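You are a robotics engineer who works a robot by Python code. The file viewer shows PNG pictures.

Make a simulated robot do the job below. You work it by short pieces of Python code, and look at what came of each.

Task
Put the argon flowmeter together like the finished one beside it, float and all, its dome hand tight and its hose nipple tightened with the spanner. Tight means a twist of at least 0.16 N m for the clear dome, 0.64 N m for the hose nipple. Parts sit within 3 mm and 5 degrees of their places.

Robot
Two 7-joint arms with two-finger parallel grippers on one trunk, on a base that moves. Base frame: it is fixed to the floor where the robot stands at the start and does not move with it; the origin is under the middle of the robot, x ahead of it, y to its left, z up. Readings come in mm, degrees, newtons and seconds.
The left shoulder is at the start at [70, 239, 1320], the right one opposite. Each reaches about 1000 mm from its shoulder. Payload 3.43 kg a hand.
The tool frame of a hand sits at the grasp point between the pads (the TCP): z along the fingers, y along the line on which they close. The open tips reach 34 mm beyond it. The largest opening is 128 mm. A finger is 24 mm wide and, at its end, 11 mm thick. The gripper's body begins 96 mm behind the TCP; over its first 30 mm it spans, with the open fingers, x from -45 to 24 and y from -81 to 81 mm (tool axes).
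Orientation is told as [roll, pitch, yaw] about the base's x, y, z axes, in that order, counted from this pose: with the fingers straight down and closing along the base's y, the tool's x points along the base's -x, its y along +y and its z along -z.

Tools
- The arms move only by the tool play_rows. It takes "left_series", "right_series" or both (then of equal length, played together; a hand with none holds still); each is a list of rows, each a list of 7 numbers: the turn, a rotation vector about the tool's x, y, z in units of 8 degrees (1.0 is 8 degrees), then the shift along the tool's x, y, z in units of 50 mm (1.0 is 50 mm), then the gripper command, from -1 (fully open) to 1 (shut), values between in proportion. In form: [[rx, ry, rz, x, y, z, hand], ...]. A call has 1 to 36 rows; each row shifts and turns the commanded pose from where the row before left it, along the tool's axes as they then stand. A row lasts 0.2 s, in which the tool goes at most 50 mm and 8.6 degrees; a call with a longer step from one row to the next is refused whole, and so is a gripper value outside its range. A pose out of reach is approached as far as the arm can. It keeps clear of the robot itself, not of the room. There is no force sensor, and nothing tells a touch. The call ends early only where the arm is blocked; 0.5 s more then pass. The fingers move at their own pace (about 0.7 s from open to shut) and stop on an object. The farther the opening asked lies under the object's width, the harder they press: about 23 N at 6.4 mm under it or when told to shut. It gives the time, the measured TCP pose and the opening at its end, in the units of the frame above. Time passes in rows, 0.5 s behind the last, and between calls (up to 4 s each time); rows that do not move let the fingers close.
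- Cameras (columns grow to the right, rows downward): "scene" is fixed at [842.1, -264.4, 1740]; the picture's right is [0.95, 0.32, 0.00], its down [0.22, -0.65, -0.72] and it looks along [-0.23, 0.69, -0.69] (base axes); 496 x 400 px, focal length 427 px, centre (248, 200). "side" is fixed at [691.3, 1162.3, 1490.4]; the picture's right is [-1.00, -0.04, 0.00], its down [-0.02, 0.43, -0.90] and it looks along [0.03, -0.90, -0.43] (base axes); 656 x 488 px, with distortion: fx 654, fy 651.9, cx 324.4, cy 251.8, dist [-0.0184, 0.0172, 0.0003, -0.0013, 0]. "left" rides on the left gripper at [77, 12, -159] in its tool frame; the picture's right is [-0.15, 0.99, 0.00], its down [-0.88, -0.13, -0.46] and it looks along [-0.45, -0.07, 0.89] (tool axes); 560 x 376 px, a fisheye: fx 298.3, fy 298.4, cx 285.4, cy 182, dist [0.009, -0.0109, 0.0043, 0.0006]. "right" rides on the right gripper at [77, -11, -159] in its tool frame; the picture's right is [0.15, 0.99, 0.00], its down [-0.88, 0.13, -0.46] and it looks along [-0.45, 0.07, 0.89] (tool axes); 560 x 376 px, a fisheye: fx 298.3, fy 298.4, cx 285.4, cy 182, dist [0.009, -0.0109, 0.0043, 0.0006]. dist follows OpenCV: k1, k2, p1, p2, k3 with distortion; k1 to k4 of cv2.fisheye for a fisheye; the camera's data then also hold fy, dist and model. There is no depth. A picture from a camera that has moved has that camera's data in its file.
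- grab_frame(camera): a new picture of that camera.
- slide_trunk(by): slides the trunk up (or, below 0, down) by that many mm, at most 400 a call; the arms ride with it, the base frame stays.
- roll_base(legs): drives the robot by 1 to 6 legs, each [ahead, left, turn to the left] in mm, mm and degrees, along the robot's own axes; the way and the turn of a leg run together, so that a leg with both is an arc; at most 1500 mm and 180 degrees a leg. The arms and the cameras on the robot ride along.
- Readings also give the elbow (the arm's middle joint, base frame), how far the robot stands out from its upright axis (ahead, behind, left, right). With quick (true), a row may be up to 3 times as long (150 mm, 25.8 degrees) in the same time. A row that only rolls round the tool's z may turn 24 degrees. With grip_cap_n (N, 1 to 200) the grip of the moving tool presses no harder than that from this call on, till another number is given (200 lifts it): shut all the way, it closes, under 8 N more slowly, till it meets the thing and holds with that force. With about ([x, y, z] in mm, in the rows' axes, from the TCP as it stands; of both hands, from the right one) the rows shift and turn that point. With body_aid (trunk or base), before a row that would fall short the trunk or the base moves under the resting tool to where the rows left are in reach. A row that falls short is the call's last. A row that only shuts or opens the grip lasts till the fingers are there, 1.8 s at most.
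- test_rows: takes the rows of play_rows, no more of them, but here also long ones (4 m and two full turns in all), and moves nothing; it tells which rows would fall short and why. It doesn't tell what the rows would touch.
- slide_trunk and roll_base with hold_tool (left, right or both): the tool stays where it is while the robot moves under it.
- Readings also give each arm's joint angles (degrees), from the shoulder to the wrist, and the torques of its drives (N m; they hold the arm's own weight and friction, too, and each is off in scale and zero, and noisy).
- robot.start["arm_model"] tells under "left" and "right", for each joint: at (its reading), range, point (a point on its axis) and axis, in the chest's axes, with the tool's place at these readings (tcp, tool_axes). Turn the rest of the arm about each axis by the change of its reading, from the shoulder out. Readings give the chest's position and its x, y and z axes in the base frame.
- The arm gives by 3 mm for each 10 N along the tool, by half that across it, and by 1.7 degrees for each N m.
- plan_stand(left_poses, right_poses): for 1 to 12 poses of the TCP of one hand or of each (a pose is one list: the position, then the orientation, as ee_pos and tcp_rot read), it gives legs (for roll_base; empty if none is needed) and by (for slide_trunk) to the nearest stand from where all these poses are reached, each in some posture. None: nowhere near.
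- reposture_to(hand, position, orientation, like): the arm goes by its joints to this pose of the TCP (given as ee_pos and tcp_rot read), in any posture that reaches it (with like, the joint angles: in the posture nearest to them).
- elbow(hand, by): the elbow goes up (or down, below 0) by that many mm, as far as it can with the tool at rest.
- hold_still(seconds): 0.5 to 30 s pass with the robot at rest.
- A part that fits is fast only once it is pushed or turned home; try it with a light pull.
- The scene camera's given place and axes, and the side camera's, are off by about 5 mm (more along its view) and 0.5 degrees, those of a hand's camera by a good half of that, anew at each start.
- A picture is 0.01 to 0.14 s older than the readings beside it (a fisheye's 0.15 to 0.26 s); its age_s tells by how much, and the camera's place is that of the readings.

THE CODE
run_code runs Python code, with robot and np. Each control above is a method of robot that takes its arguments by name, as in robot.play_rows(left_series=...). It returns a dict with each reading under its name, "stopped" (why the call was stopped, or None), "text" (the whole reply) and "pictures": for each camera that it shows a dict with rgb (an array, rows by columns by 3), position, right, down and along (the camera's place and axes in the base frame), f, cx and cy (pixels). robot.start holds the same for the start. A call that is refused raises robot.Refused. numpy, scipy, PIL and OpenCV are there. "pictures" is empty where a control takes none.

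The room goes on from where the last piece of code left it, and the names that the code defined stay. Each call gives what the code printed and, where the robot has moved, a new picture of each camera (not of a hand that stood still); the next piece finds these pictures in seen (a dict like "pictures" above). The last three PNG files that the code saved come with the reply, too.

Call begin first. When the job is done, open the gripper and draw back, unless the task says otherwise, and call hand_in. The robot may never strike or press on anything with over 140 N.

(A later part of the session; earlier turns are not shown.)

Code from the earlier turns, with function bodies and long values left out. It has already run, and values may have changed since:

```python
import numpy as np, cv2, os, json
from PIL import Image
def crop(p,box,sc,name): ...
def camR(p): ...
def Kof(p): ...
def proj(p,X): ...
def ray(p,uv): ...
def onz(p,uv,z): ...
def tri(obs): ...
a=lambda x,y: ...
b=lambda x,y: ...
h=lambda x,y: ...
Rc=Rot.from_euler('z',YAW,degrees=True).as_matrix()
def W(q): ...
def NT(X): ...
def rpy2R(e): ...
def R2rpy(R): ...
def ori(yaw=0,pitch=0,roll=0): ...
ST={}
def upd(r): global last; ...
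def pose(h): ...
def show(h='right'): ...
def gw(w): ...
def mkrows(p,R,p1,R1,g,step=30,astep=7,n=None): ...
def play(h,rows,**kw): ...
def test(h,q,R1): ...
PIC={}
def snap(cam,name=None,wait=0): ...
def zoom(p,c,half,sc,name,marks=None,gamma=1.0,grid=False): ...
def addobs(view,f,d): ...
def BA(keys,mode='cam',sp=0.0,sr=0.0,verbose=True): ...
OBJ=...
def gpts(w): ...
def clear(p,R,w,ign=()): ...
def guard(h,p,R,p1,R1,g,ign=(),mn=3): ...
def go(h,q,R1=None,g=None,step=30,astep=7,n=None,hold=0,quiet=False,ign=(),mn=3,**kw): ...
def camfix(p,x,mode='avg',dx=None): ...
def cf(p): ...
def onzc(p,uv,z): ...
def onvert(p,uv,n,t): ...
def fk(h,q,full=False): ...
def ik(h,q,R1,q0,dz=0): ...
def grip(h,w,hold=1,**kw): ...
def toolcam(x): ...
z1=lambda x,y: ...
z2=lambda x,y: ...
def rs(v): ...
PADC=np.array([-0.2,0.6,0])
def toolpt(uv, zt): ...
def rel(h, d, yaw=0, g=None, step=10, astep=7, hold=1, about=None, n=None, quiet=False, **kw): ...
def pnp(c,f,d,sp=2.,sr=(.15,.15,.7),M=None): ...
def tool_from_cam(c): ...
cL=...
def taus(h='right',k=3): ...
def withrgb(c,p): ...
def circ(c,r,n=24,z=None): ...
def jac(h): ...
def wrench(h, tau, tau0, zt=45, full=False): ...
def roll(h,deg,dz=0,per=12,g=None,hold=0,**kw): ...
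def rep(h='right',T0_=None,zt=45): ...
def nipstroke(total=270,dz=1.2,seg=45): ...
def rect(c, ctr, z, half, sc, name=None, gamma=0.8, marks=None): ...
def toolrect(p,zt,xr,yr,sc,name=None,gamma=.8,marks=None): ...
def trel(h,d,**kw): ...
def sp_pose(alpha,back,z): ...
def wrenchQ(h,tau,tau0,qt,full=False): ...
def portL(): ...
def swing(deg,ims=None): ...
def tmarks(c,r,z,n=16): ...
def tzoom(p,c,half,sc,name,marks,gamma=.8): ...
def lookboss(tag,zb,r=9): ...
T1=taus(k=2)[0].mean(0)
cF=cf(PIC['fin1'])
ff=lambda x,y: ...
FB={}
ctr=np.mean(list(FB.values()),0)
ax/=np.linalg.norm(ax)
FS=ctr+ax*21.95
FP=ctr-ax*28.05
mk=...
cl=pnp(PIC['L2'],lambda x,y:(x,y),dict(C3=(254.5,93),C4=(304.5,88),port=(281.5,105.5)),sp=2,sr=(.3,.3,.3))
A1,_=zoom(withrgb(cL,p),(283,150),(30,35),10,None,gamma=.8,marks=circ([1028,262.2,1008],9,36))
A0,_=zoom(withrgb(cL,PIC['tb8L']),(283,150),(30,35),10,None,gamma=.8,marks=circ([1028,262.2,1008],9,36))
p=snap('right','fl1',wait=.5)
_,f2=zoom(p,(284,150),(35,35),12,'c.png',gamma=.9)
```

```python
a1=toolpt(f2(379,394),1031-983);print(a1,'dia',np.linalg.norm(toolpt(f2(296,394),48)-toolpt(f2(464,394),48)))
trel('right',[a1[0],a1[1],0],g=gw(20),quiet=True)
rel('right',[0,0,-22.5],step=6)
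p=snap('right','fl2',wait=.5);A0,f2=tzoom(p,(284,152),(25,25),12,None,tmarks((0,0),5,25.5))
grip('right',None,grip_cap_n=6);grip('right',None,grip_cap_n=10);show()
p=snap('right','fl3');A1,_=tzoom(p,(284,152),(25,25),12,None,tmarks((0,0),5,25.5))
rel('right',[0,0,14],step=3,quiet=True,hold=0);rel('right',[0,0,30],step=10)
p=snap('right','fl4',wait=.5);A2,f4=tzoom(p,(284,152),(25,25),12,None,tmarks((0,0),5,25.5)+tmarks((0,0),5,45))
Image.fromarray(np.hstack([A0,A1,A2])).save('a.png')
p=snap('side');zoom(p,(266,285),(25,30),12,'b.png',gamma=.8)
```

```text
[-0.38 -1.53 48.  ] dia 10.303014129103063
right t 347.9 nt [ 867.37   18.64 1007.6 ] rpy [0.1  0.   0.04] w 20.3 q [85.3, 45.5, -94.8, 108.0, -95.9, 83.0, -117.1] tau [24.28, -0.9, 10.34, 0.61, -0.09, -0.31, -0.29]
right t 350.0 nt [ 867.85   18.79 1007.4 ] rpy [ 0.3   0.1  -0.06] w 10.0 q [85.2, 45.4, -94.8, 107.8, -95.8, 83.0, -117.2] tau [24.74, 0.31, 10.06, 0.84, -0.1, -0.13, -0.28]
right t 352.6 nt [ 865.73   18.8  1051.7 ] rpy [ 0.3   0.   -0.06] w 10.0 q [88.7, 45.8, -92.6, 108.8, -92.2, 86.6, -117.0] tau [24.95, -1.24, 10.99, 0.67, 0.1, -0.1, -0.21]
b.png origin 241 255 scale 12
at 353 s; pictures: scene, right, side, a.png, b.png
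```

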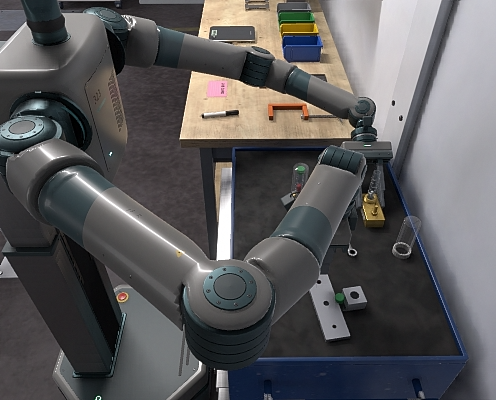

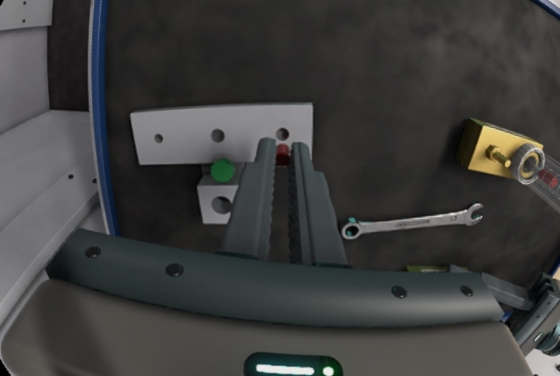

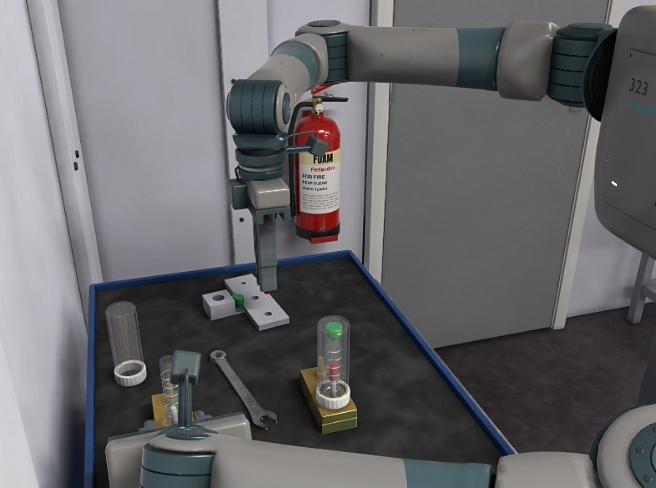

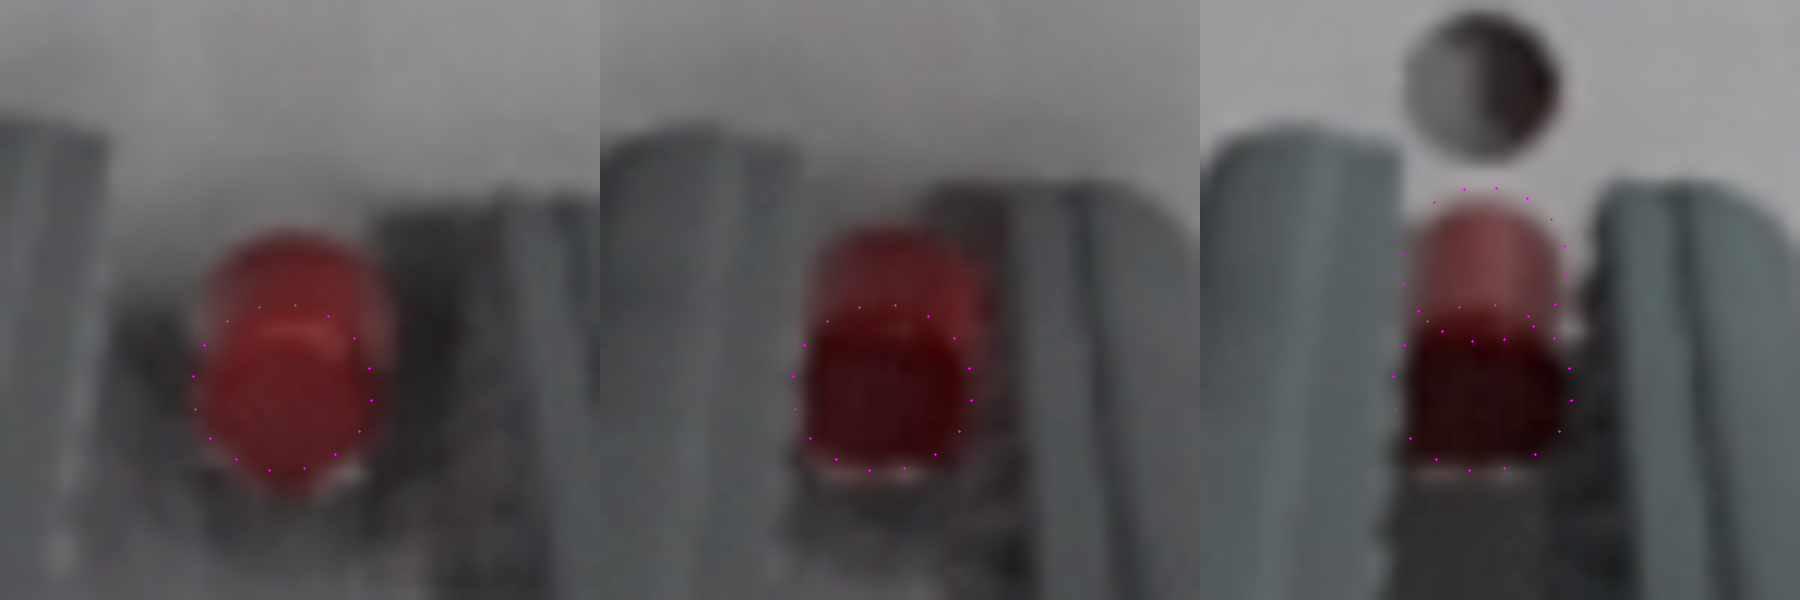

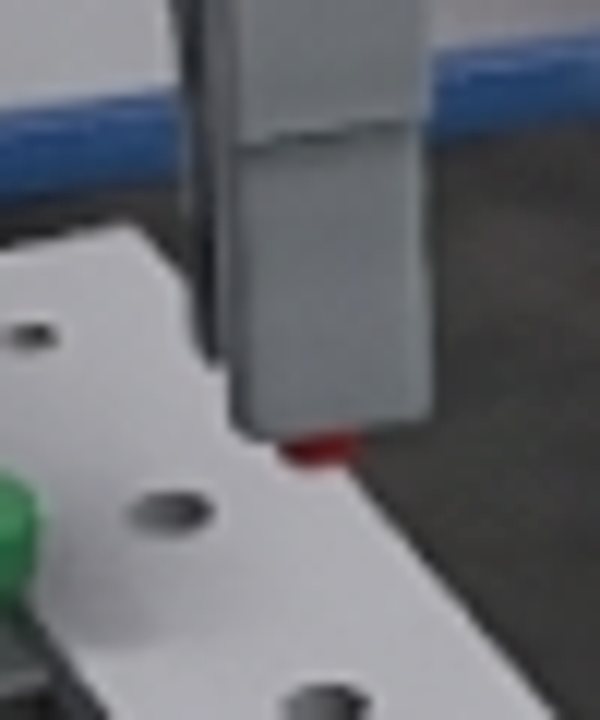

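```python
del OBJ['flo']
go('right',[900,60,1150],ori(0,0),quiet=True)
go('right',[1000,200,1155],ori(0,0),quiet=True)
go('right',[1028,261.5,1150],ori(0,0),quiet=True,hold=1)
go('right',[1028,261.5,1133],ori(0,0),hold=1,step=8)
def lookmouth(tag,r=5,zb=1087):
    p=snap('right',tag,wait=.5);_,f1=zoom(p,(268,130),(58,48),10,'a.png',gamma=.8)
    p=snap('left',tag+'L');_,f2=zoom(withrgb(cL,p),(258,40),(40,40),12,'b.png',gamma=.7,marks=[[1028,262.2,z] for z in range(1060,1101,5)]+circ([1028,262.2,1083.5],9,36))
    return f1,f2
f1,f2=lookmouth('fl5')
```

```text
right t 358.9 nt [1028.08  262.83 1133.9 ] rpy [-0.3   0.3   0.34] w 10.0 q [94.9, 4.0, -90.4, 55.2, -86.2, 92.9, -129.1] tau [32.57, -0.48, 8.66, -0.09, 0.0, -0.31, -0.24]
  clear 16.0 tube
a.png origin 210 82 scale 10
b.png origin 218 0 scale 12
at 359 s; pictures: scene, right, side, a.png, b.png
```

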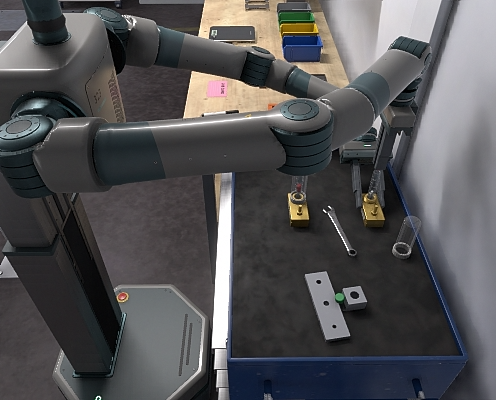

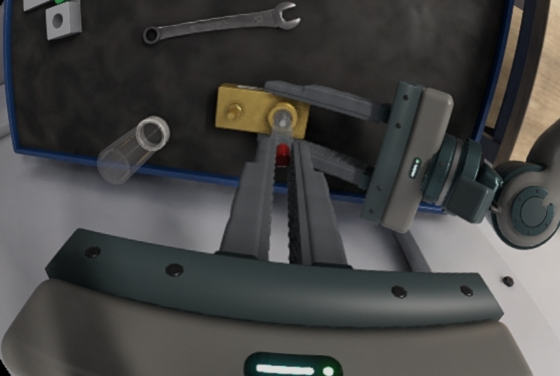

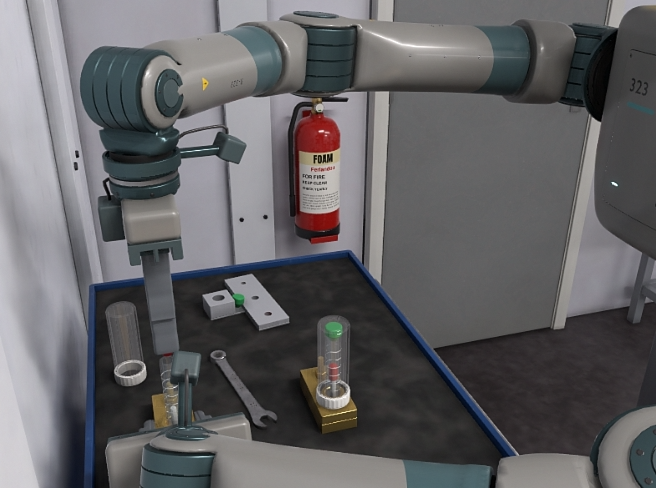

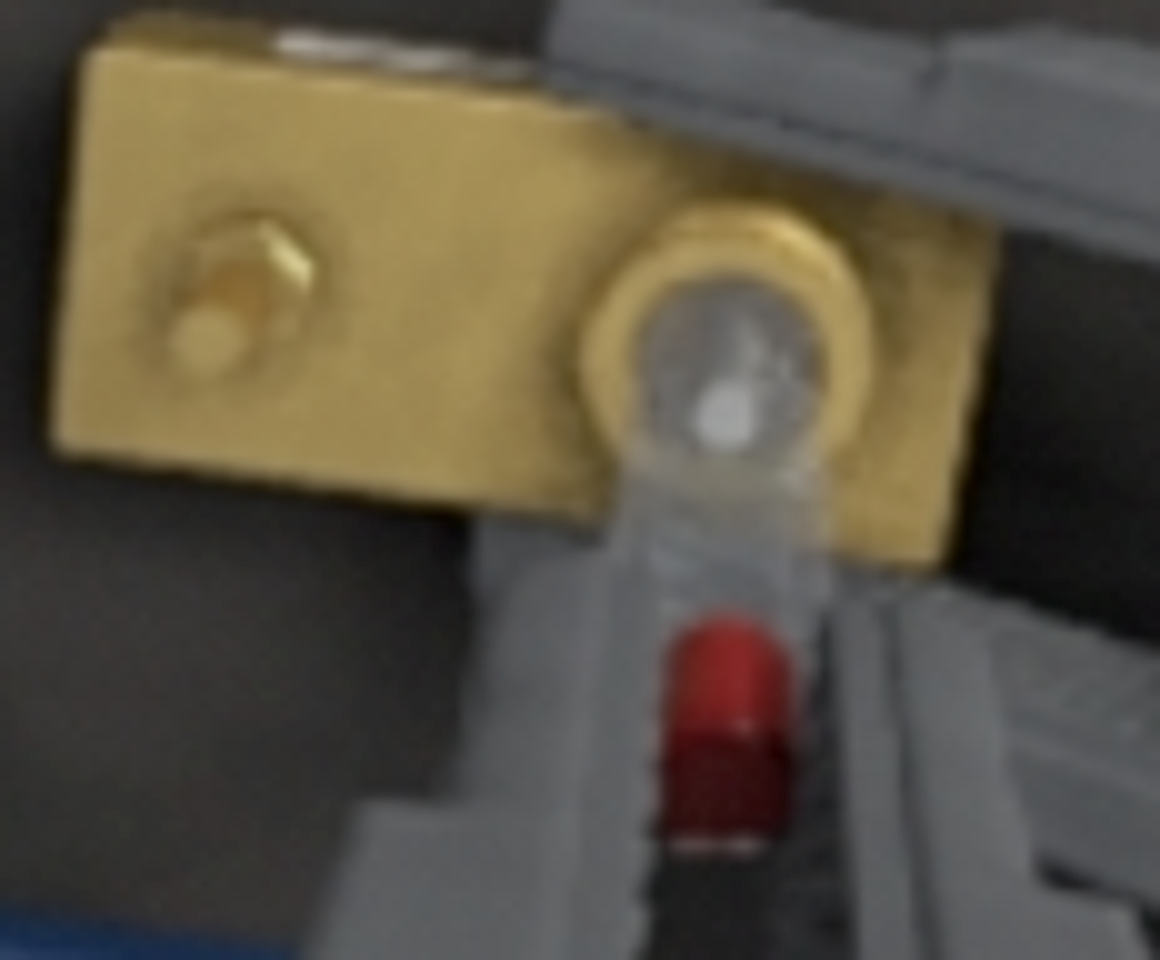

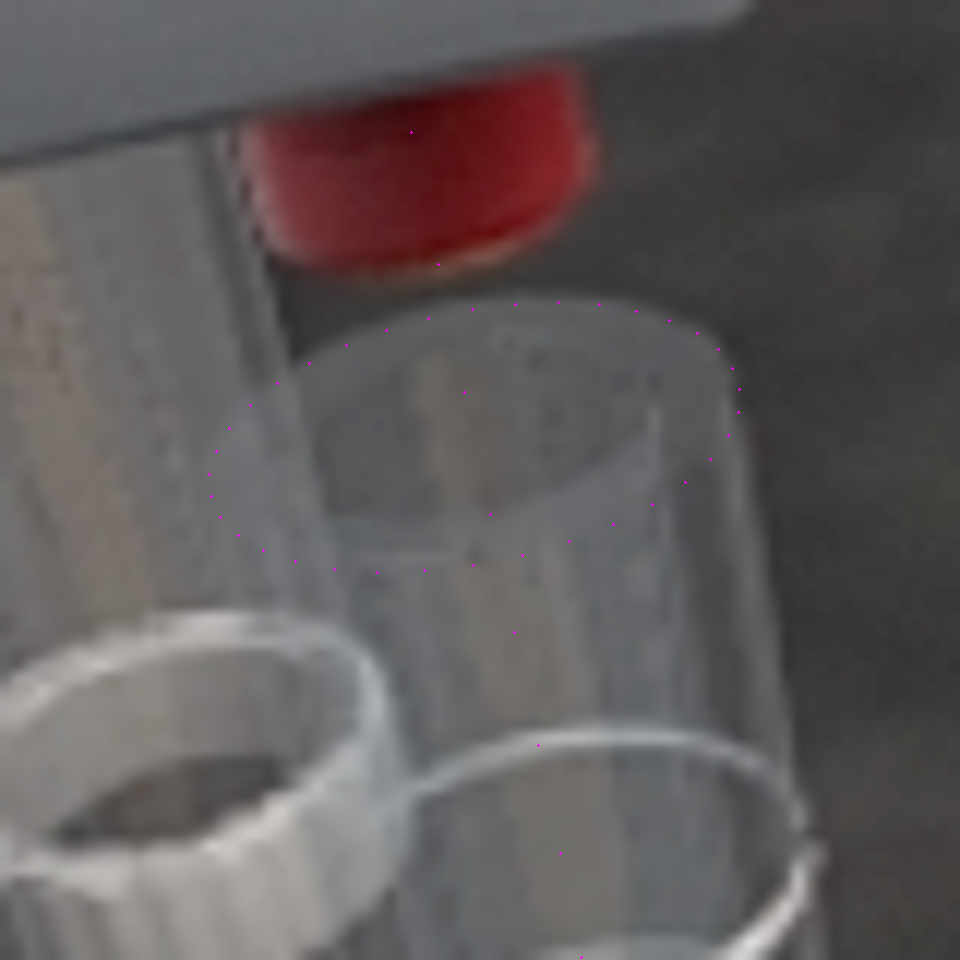

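```python
rel('right',[0.1,-0.6,-4],step=2,quiet=True);T1=taus(k=2)[0].mean(0)
ims=[]
for i in range(5):
    rel('right',[0,0,-2.7],step=1.4,quiet=True);rep(T0_=T1,zt=44)
    p=snap('left');ims.append(zoom(p,(258,40),(32,40),5,None,gamma=.7)[0])
    if wrench('right',ST['right_joint torques'],T1,44)[2]<-3.5: break
Image.fromarray(np.hstack(ims)).save('a.png')
p=snap('right');zoom(p,(284,145),(30,35),12,'b.png',gamma=.8)
```

```text
p [1026.4  260.2 1126.8] rpy [-0.3  0.3  0.3] q7 -128.8 w 10.0 tau [32.14 -0.74  8.57  0.18 -0.02 -0.28 -0.27] F [ 0.34  0.07 -0.8  -0.01]
p [1027.1  261.  1124.2] rpy [-0.3  0.3  0.3] q7 -128.8 w 10.0 tau [32.64 -0.59  8.34 -0.05 -0.09 -0.23 -0.31] F [ 0.45 -0.26 -0.4   0.03]
p [1026.1  260.9 1121.5] rpy [-0.3  0.3  0.3] q7 -128.7 w 10.0 tau [32.15  0.11  8.66 -0.14 -0.05 -0.27 -0.22] F [ 0.45 -0.1  -0.65 -0.06]
p [1026.3  261.2 1120.3] rpy [-0.3  0.3  0.3] q7 -128.7 w 10.0 tau [32.46 -0.34  8.39 -0.09 -0.13 -0.32 -0.2 ] F [ 0.75 -0.09 -0.68 -0.08]
p [1025.5  261.1 1116.9] rpy [-0.3  0.3  0.3] q7 -128.6 w 10.0 tau [32.19  0.13  8.52  0.46 -0.06 -0.32 -0.24] F [ 0.53  0.05 -0.85 -0.04]
b.png origin 254 110 scale 12
at 365 s; pictures: scene, right, side, a.png, b.png
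```

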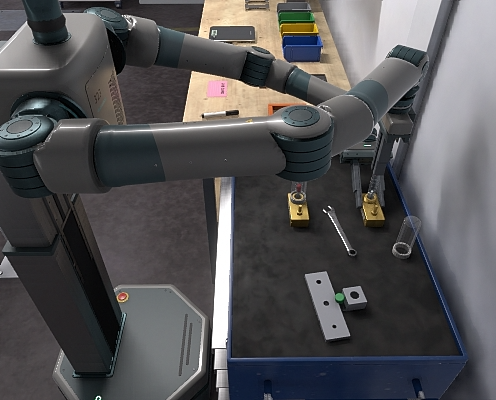

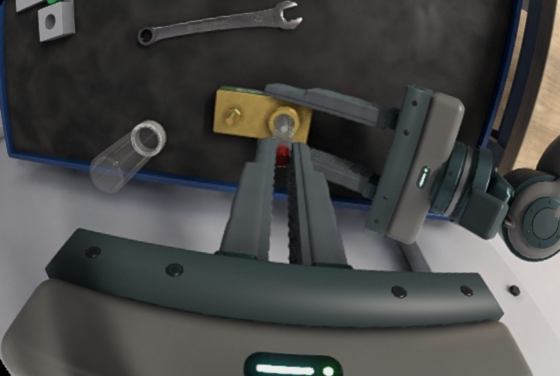

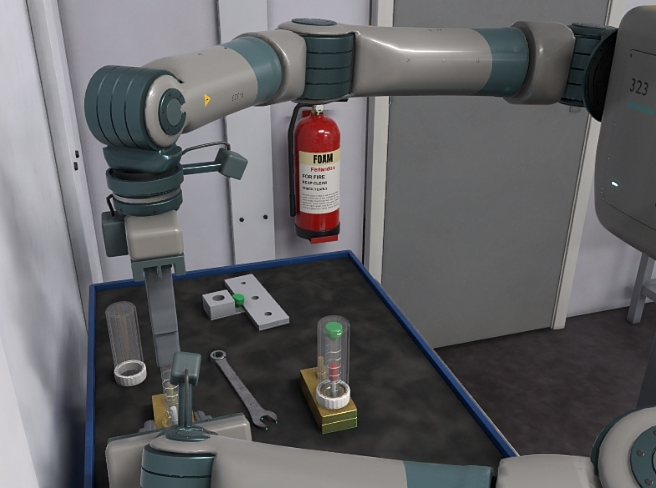

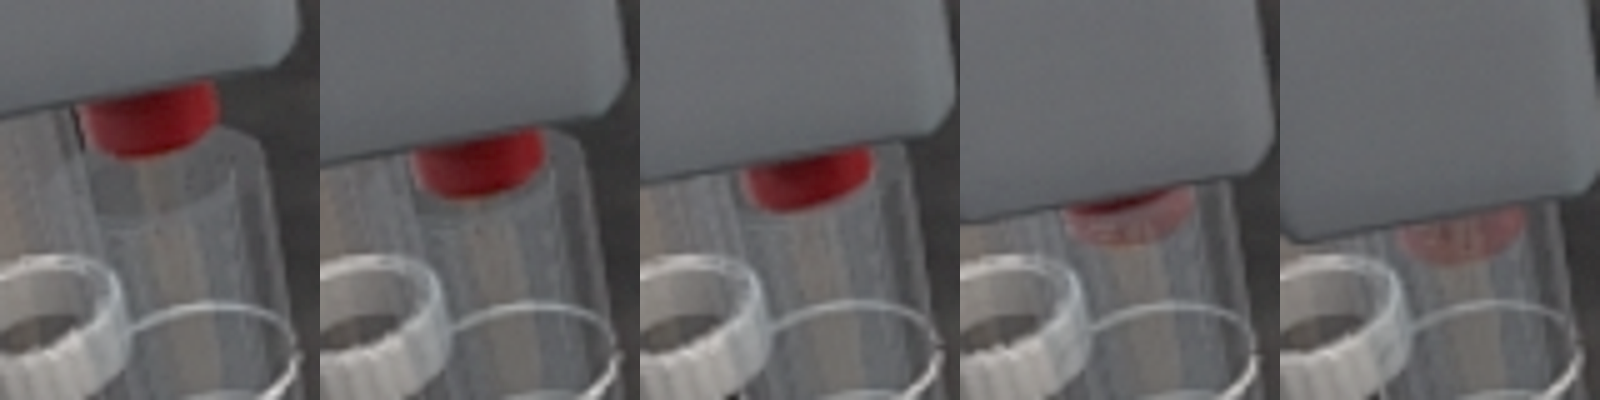

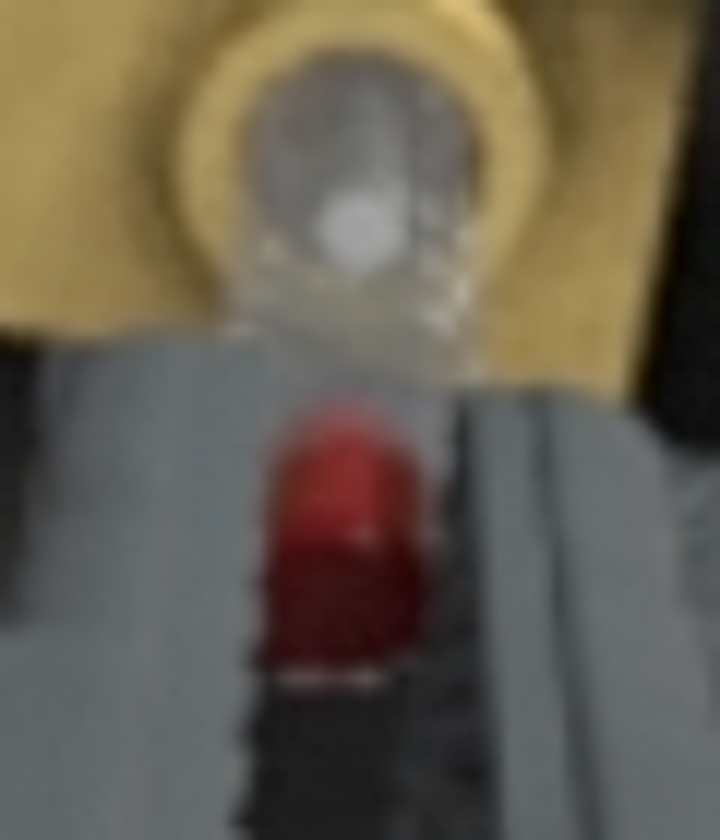

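```python
grip('right',16,hold=2)
rel('right',[0,0,30],step=10,quiet=True)
p=snap('left','fl6L');zoom(withrgb(cL,p),(270,100),(55,100),6,'a.png',gamma=.8,marks=[[1028,262.2,z] for z in (1018.6,1028,1038)])
go('right',[950,100,1145],ori(0,0),quiet=True)
go('right',[900,-27,1100],ori(8,0),g=gw(36),quiet=True)
go('right',[899.5,-27.5,1032],ori(8,0),hold=1,step=15)
p=snap('right','gr1',wait=.5);_,f2=zoom(p,(284,160),(45,45),10,'b.png',gamma=.9)
```

```text
a.png origin 215 0 scale 6
right t 372.2 nt [ 900.52  -24.86 1032.2 ] rpy [-0.2   0.2   8.34] w 35.9 q [88.7, 47.4, -95.1, 101.1, -92.3, 84.3, -134.7] tau [25.06, -0.4, 9.95, 0.56, -0.09, -0.34, -0.18]
  clear 11.0 block
b.png origin 239 115 scale 10
at 373 s; pictures: scene, right, side, a.png, b.png
```

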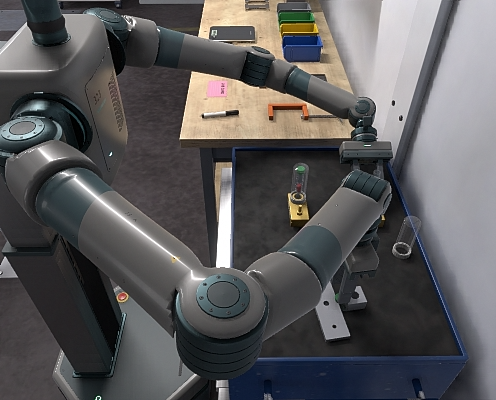

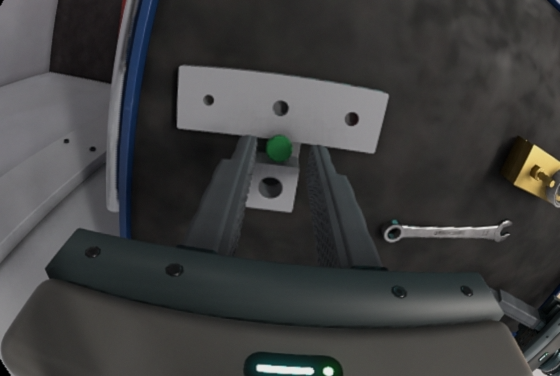

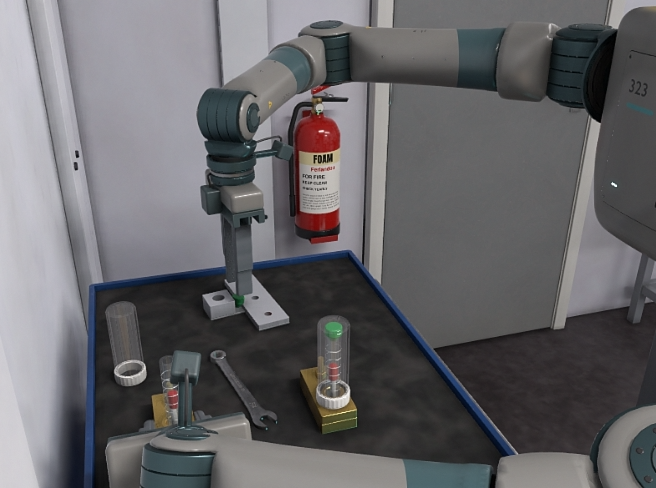

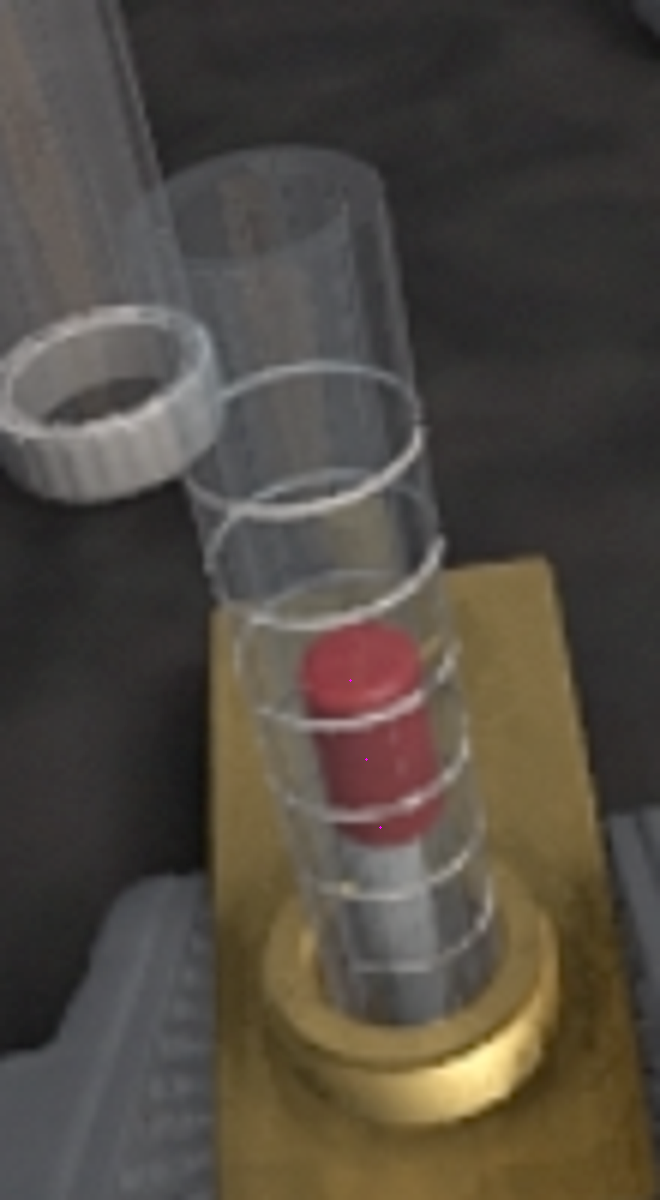

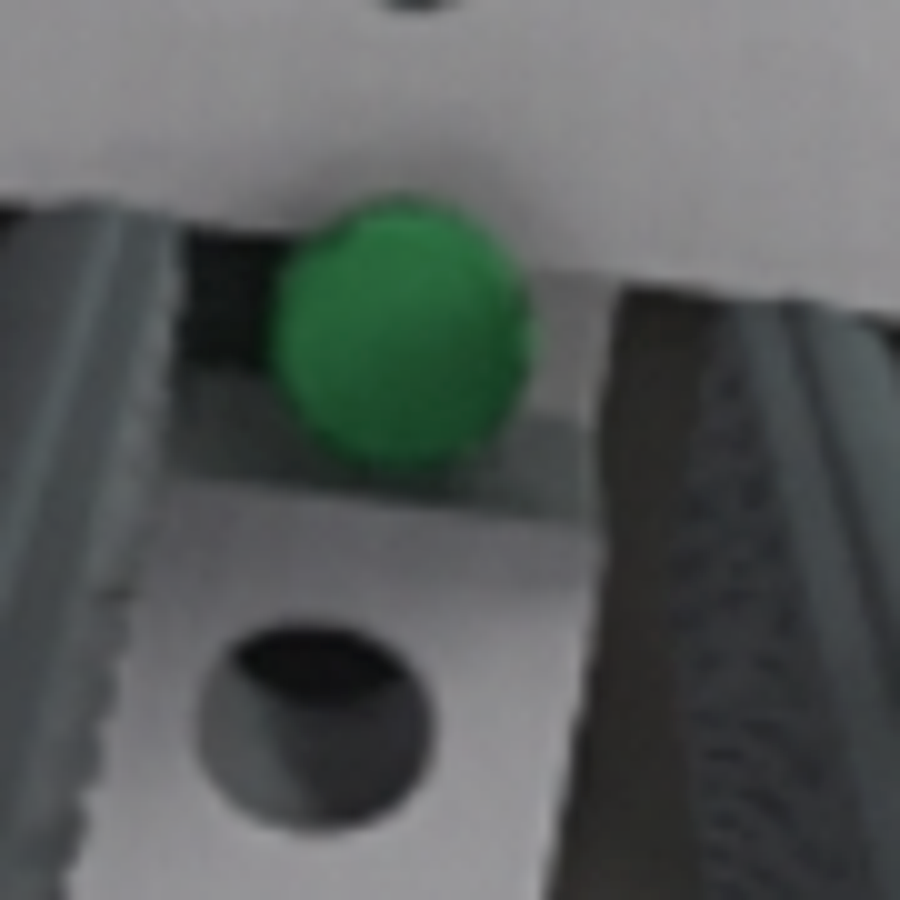

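```python
zt=1032-981.3
a1=toolpt(f2(403,353),zt);e1=toolpt(f2(170,472),zt-4.8);e2=toolpt(f2(600,531),zt-4.8);print(a1,e1,e2,'dia',np.linalg.norm(toolpt(f2(272,335),zt)-toolpt(f2(534,370),zt)))
edge=max(e1[0],e2[0]);dx=edge+12+2.5;print('shift x',dx)
trel('right',[dx,a1[1],0],g=gw(32),quiet=True)
GOFF=a1[0]-dx;print('stop at tool x',GOFF)
rel('right',[0,0,-11],step=4,quiet=True);T1=taus(k=1)[0].mean(0)
for d in(4,4,4,3):
    rel('right',[0,0,-d],step=2,quiet=True);rep(T0_=T1,zt=32)
    if wrench('right',ST['right_joint torques'],T1,32)[2]<-3.5: break
p=snap('right','gr2',wait=.5);A0,f2=tzoom(p,(284,160),(35,35),12,'a.png',tmarks((GOFF,0),10,25))
```

```text
[-3.47 -2.09 50.7 ] [-13.53 -18.15  45.9 ] [-13.62  14.35  45.9 ] dia 19.794356338055838
shift x 0.9727979277581476
stop at tool x -4.447153130914656
p [ 898.7  -28.2 1017.7] rpy [-0.1  0.2  8.3] q7 -135.0 w 32.0 tau [25.16 -0.48 10.65  0.48 -0.07 -0.29 -0.21] F [ 0.38  0.08 -1.33 -0.01]
p [ 899.7  -27.4 1013.7] rpy [-0.1  0.2  8.3] q7 -135.0 w 32.0 tau [24.91  0.49  9.88  0.55 -0.15 -0.23 -0.33] F [ 0.42 -0.33 -2.48  0.1 ]
p [ 897.9  -28.8 1011.1] rpy [-0.1  0.3  8.3] q7 -134.9 w 32.0 tau [25.01 -0.71 10.46  0.88 -0.05 -0.32 -0.27] F [ 0.31  0.28 -1.71  0.05]
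p [ 899.2  -28.9 1006. ] rpy [-0.1  0.3  8.3] q7 -134.9 w 32.0 tau [25.   -1.02 10.02  0.55 -0.08 -0.24 -0.28] F [ 0.27 -0.03 -2.21  0.06]
a.png origin 249 125 scale 12
at 378 s; pictures: scene, right, side, a.png
```

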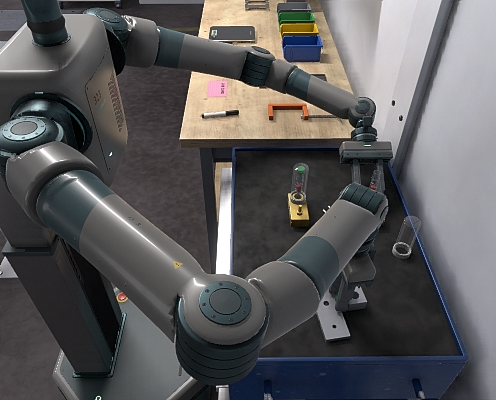

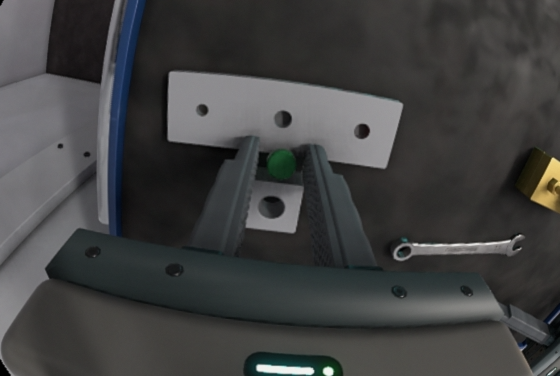

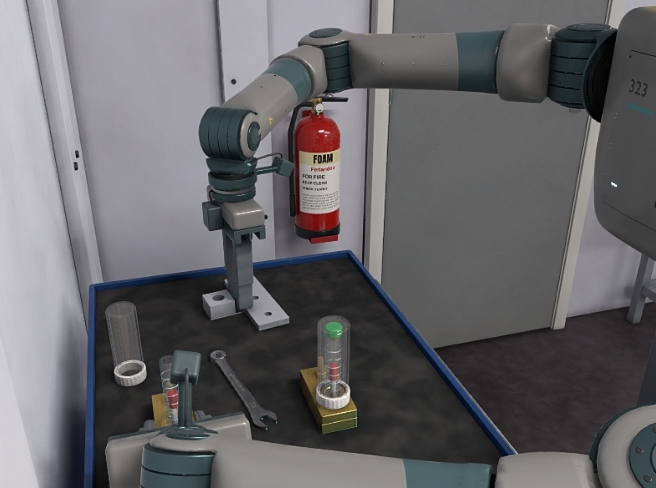

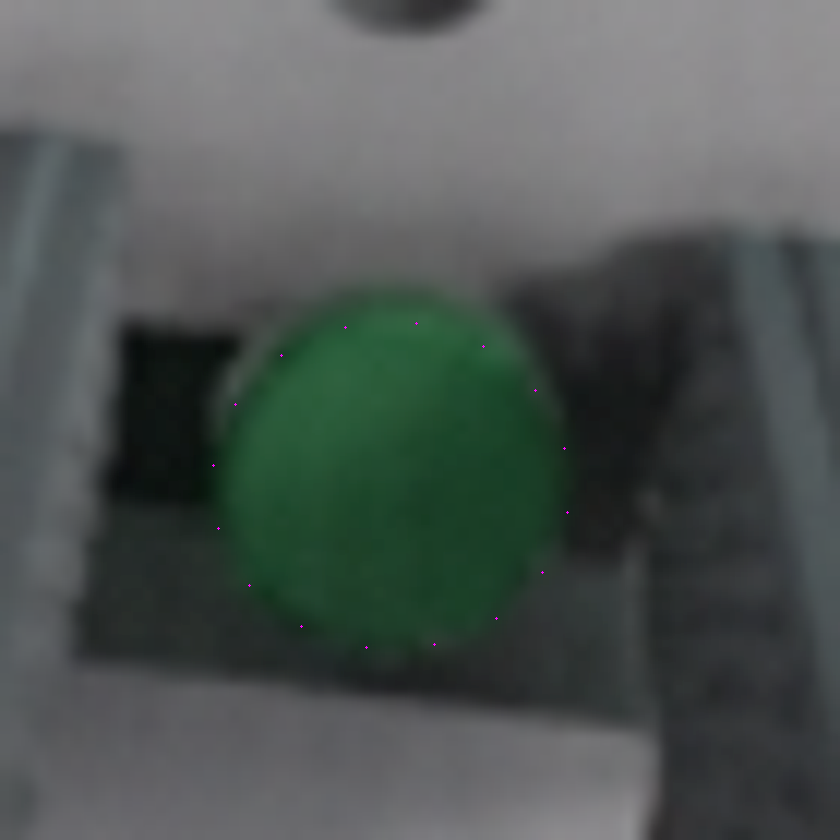

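```python
grip('right',None,grip_cap_n=6);grip('right',None,grip_cap_n=16);rep(T0_=T1,zt=32)
rel('right',[0,0,4],step=2,quiet=True);rep(T0_=T1,zt=32)
rel('right',[0,0,20],step=4,quiet=True);rep(T0_=T1,zt=32)
rel('right',[0,0,30],step=10,quiet=True)
p=snap('right','gr3',wait=.5);A0,f2=tzoom(p,(284,160),(35,35),12,'c.png',tmarks((GOFF,0),10,25))
print(ST['right_grip_width'])
if ST['right_grip_width']>15:
    del OBJ['green']
    go('right',[920,40,1150],ori(0,0),quiet=True)
    go('right',[1000,200,1155],ori(0,0),quiet=True)
    go('right',[1027.5+GOFF,261.2,1150],ori(0,0),quiet=True,hold=1)
    rel('right',[0,0,-17],step=6)
    f1,f2=lookmouth('gr4')
```

```text
p [ 899.6  -28.8 1005.7] rpy [-0.3  0.1  8.4] q7 -134.7 w 18.7 tau [25.91 -0.03 10.    0.81 -0.14 -0.34 -0.29] F [ 0.61  0.04 -1.55  0.07]
p [ 899.9  -29.9 1010.2] rpy [-0.3  0.2  8.4] q7 -134.9 w 18.7 tau [26.24  0.32 11.32  1.   -0.22 -0.33 -0.18] F [ 0.81 -0.11  0.44 -0.04]
p [ 900.1  -28.2 1030. ] rpy [-0.3  0.1  8.4] q7 -134.7 w 18.7 tau [25.4  -1.24 10.67  0.75 -0.04 -0.16 -0.28] F [-0.04 -0.13 -0.73  0.06]
c.png origin 249 125 scale 12
18.7
right t 390.3 nt [1022.49  261.74 1133.8 ] rpy [ 0.   -0.2  -0.16] w 18.7 q [95.4, 4.9, -90.7, 57.4, -85.8, 92.5, -127.4] tau [31.79, -0.77, 8.77, -0.05, -0.11, -0.29, -0.24]
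a.png origin 210 82 scale 10
b.png origin 218 0 scale 12
at 391 s; pictures: scene, right, side, c.png, a.png, b.png
```

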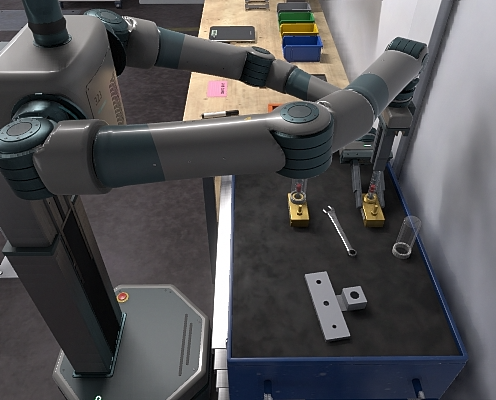

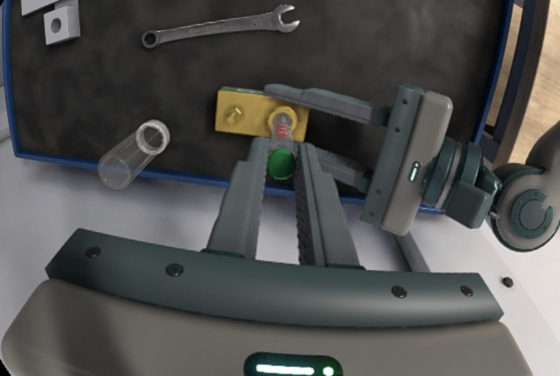

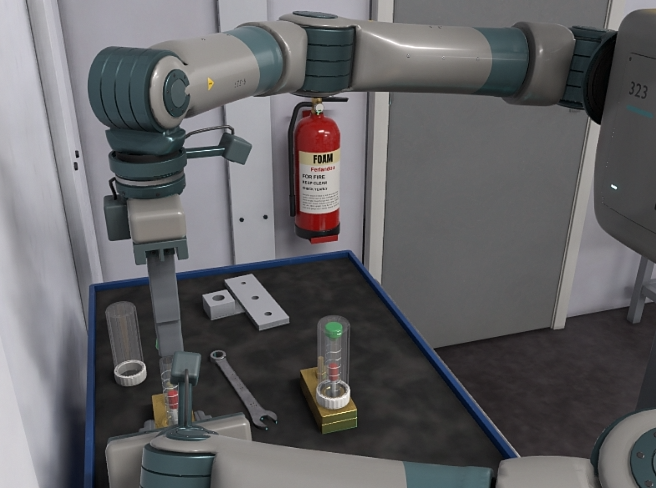

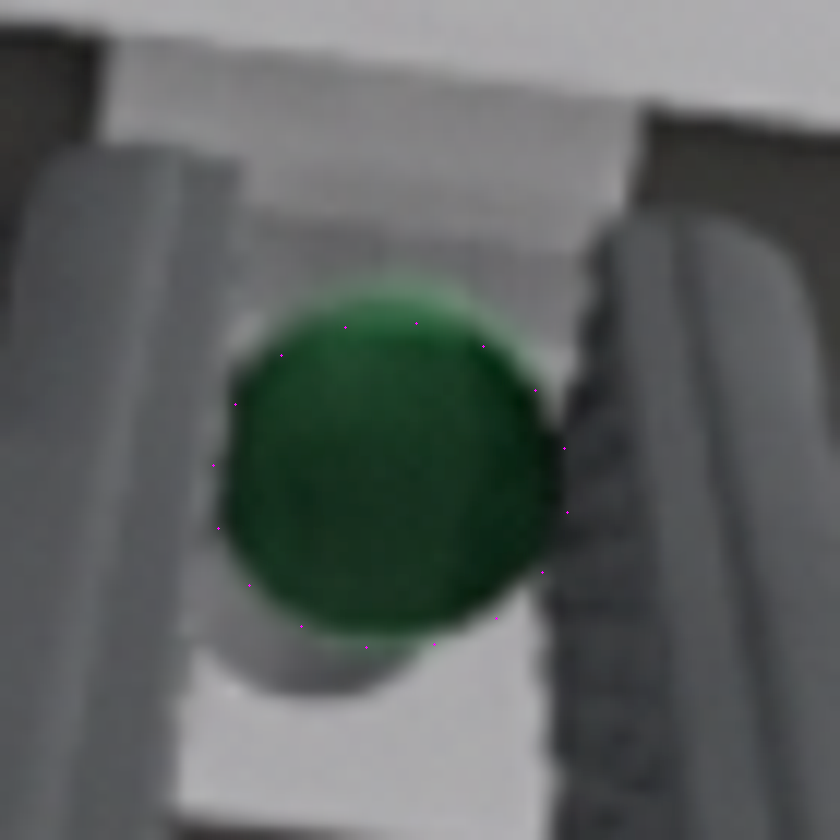

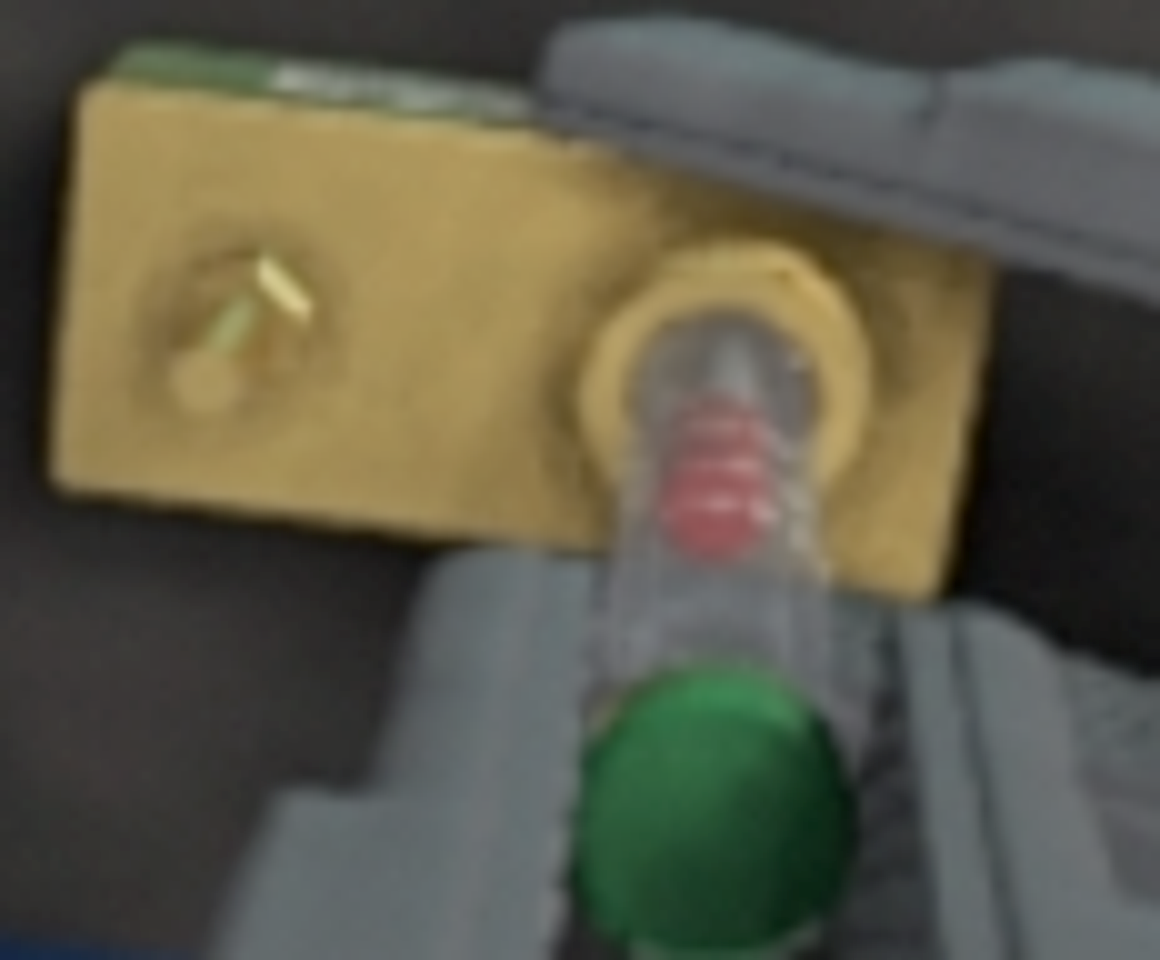

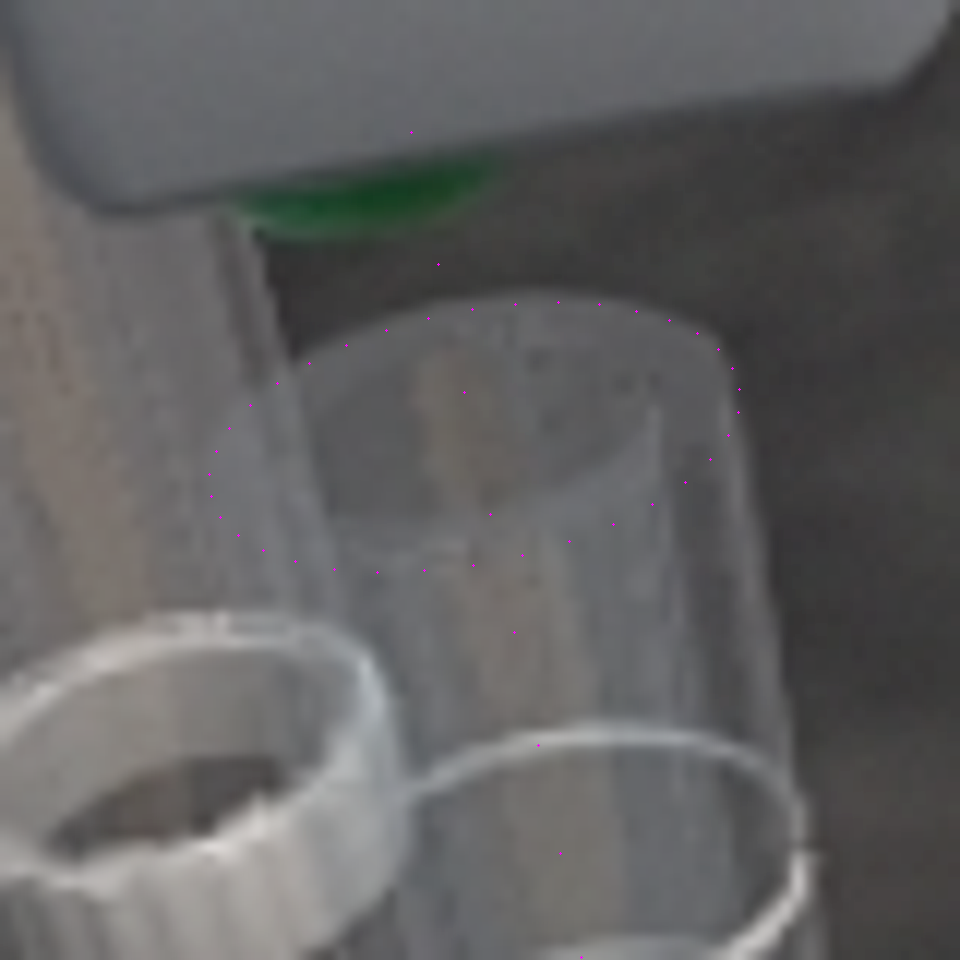

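```python
cR=pnp(cf(PIC['gr4']),f1,dict(C4=(80,80),C2=(940,603),C3=(48,488),sock=(724,397)))
P,R=tool_from_cam(cR);print('head top',NT(P+R@(PADC+[GOFF+.3,0,25])),R2rpy(Rc.T@R))
# check on the float run, which went in freely
f1b=lambda x,y:(210+(x+.5)/10-.5,82+(y+.5)/10-.5)
cR2=pnp(cf(PIC['fl5']),f1b,dict(C4=(84,46),C2=(943,572),C3=(50,450),sock=(728,362),pin=(725,415)))
P2,R2=tool_from_cam(cR2);print('float',NT(P2+R2@(PADC+[-.4,.3,40])))
mk=[NT(P+R@m) for m in tmarks((GOFF+.3,0),6,43,36)]+[NT(P+R@(PADC+[x,y,32])) for x in(-12,0,12) for y in(20,)]
zoom(withrgb(cL,PIC['gr4L']),(258,25),(42,25),14,'b.png',gamma=.7,marks=mk)
zoom(snap('side'),(165,350),(20,25),16,'a.png',gamma=.7)
```

```text
pnp [ 0.75  0.09 -1.95 -0.    0.02 -0.15] res [-0.1 -0.1 -0.2 -0.2  0.2  0.1  0.   0.2]
head top [1028.44  262.64 1106.33] [-0.03 -0.17 -0.3 ]
pnp [-0.35  0.15 -1.52 -0.   -0.02 -0.4 ] res [ 0.1 -0.4 -0.3 -0.1  0.2  0.4 -0.   0.3  0.  -0.1]
float [1028.76  263.46 1092.11]
b.png origin 216 0 scale 14
a.png origin 145 325 scale 16
at 391 s; pictures: b.png, a.png
```

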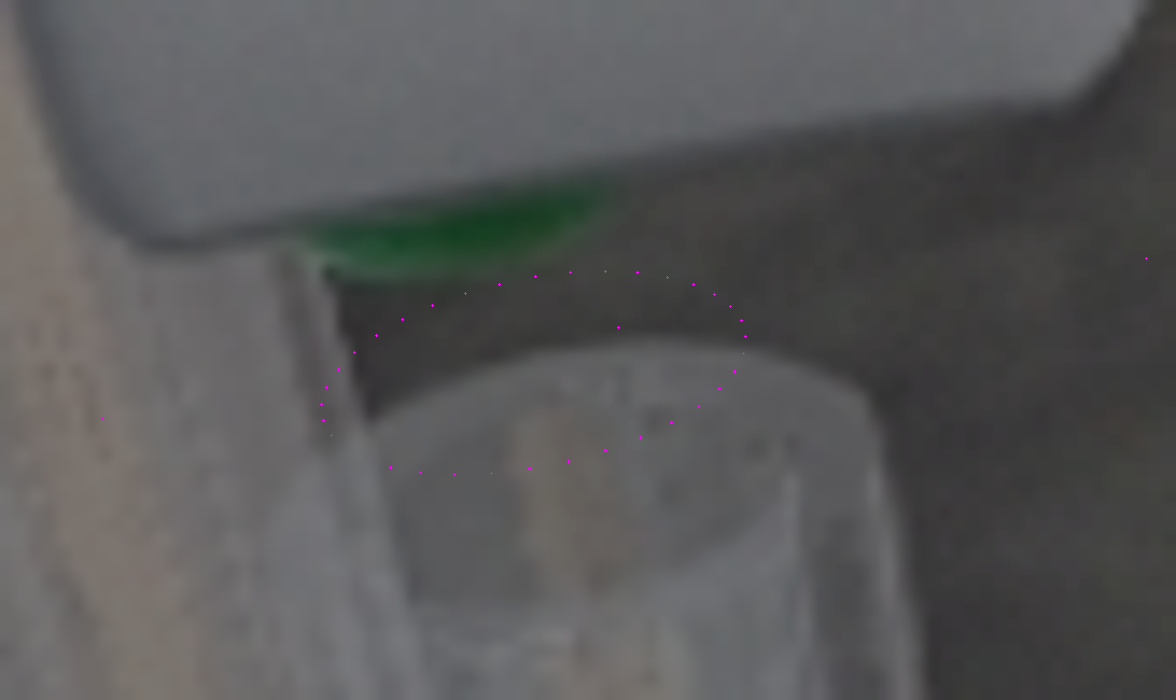

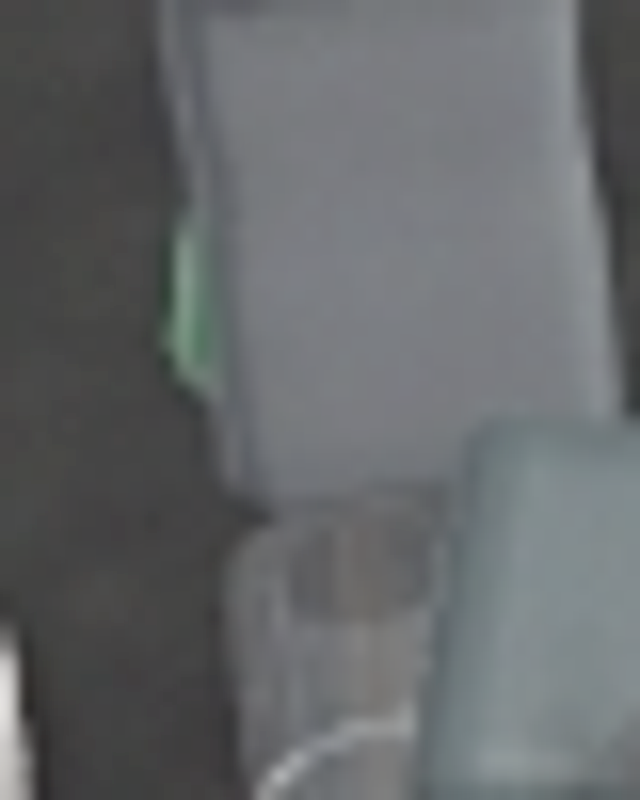

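```python
go('right',[1000,240,1150],ori(0,0),quiet=True)
go('right',[975,215,1140],ori(0,0,30),quiet=True)
print(NT(pose('right')[1][:,2]))
go('right',[975,222,1075],ori(0,0,30),hold=1,step=12)
p=snap('left','gr5L',wait=.5);c=withrgb(cL,p);P,R=pose('right')
mk=[NT(P+R@(PADC+[GOFF,0,z])) for z in range(26,50,2)]+[NT(P+R@(PADC+[x,9,32])) for x in range(-12,13,4)]
_,f2=zoom(c,NT(P+R@(PADC+[GOFF,0,34])),(35,30),15,'a.png',gamma=.7,marks=mk)
```

```text
[ 0.    0.5  -0.87]
right t 395.0 nt [ 976.1   221.66 1074.  ] rpy [29.9  -0.1  -0.16] w 18.7 q [80.3, 27.3, -78.9, 82.9, -81.6, 71.0, -127.9] tau [29.4, -0.6, 10.27, 1.96, 0.26, -0.72, -0.23]
  clear 31.4 tube
a.png origin 320 36 scale 15
at 396 s; pictures: scene, right, side, a.png
```

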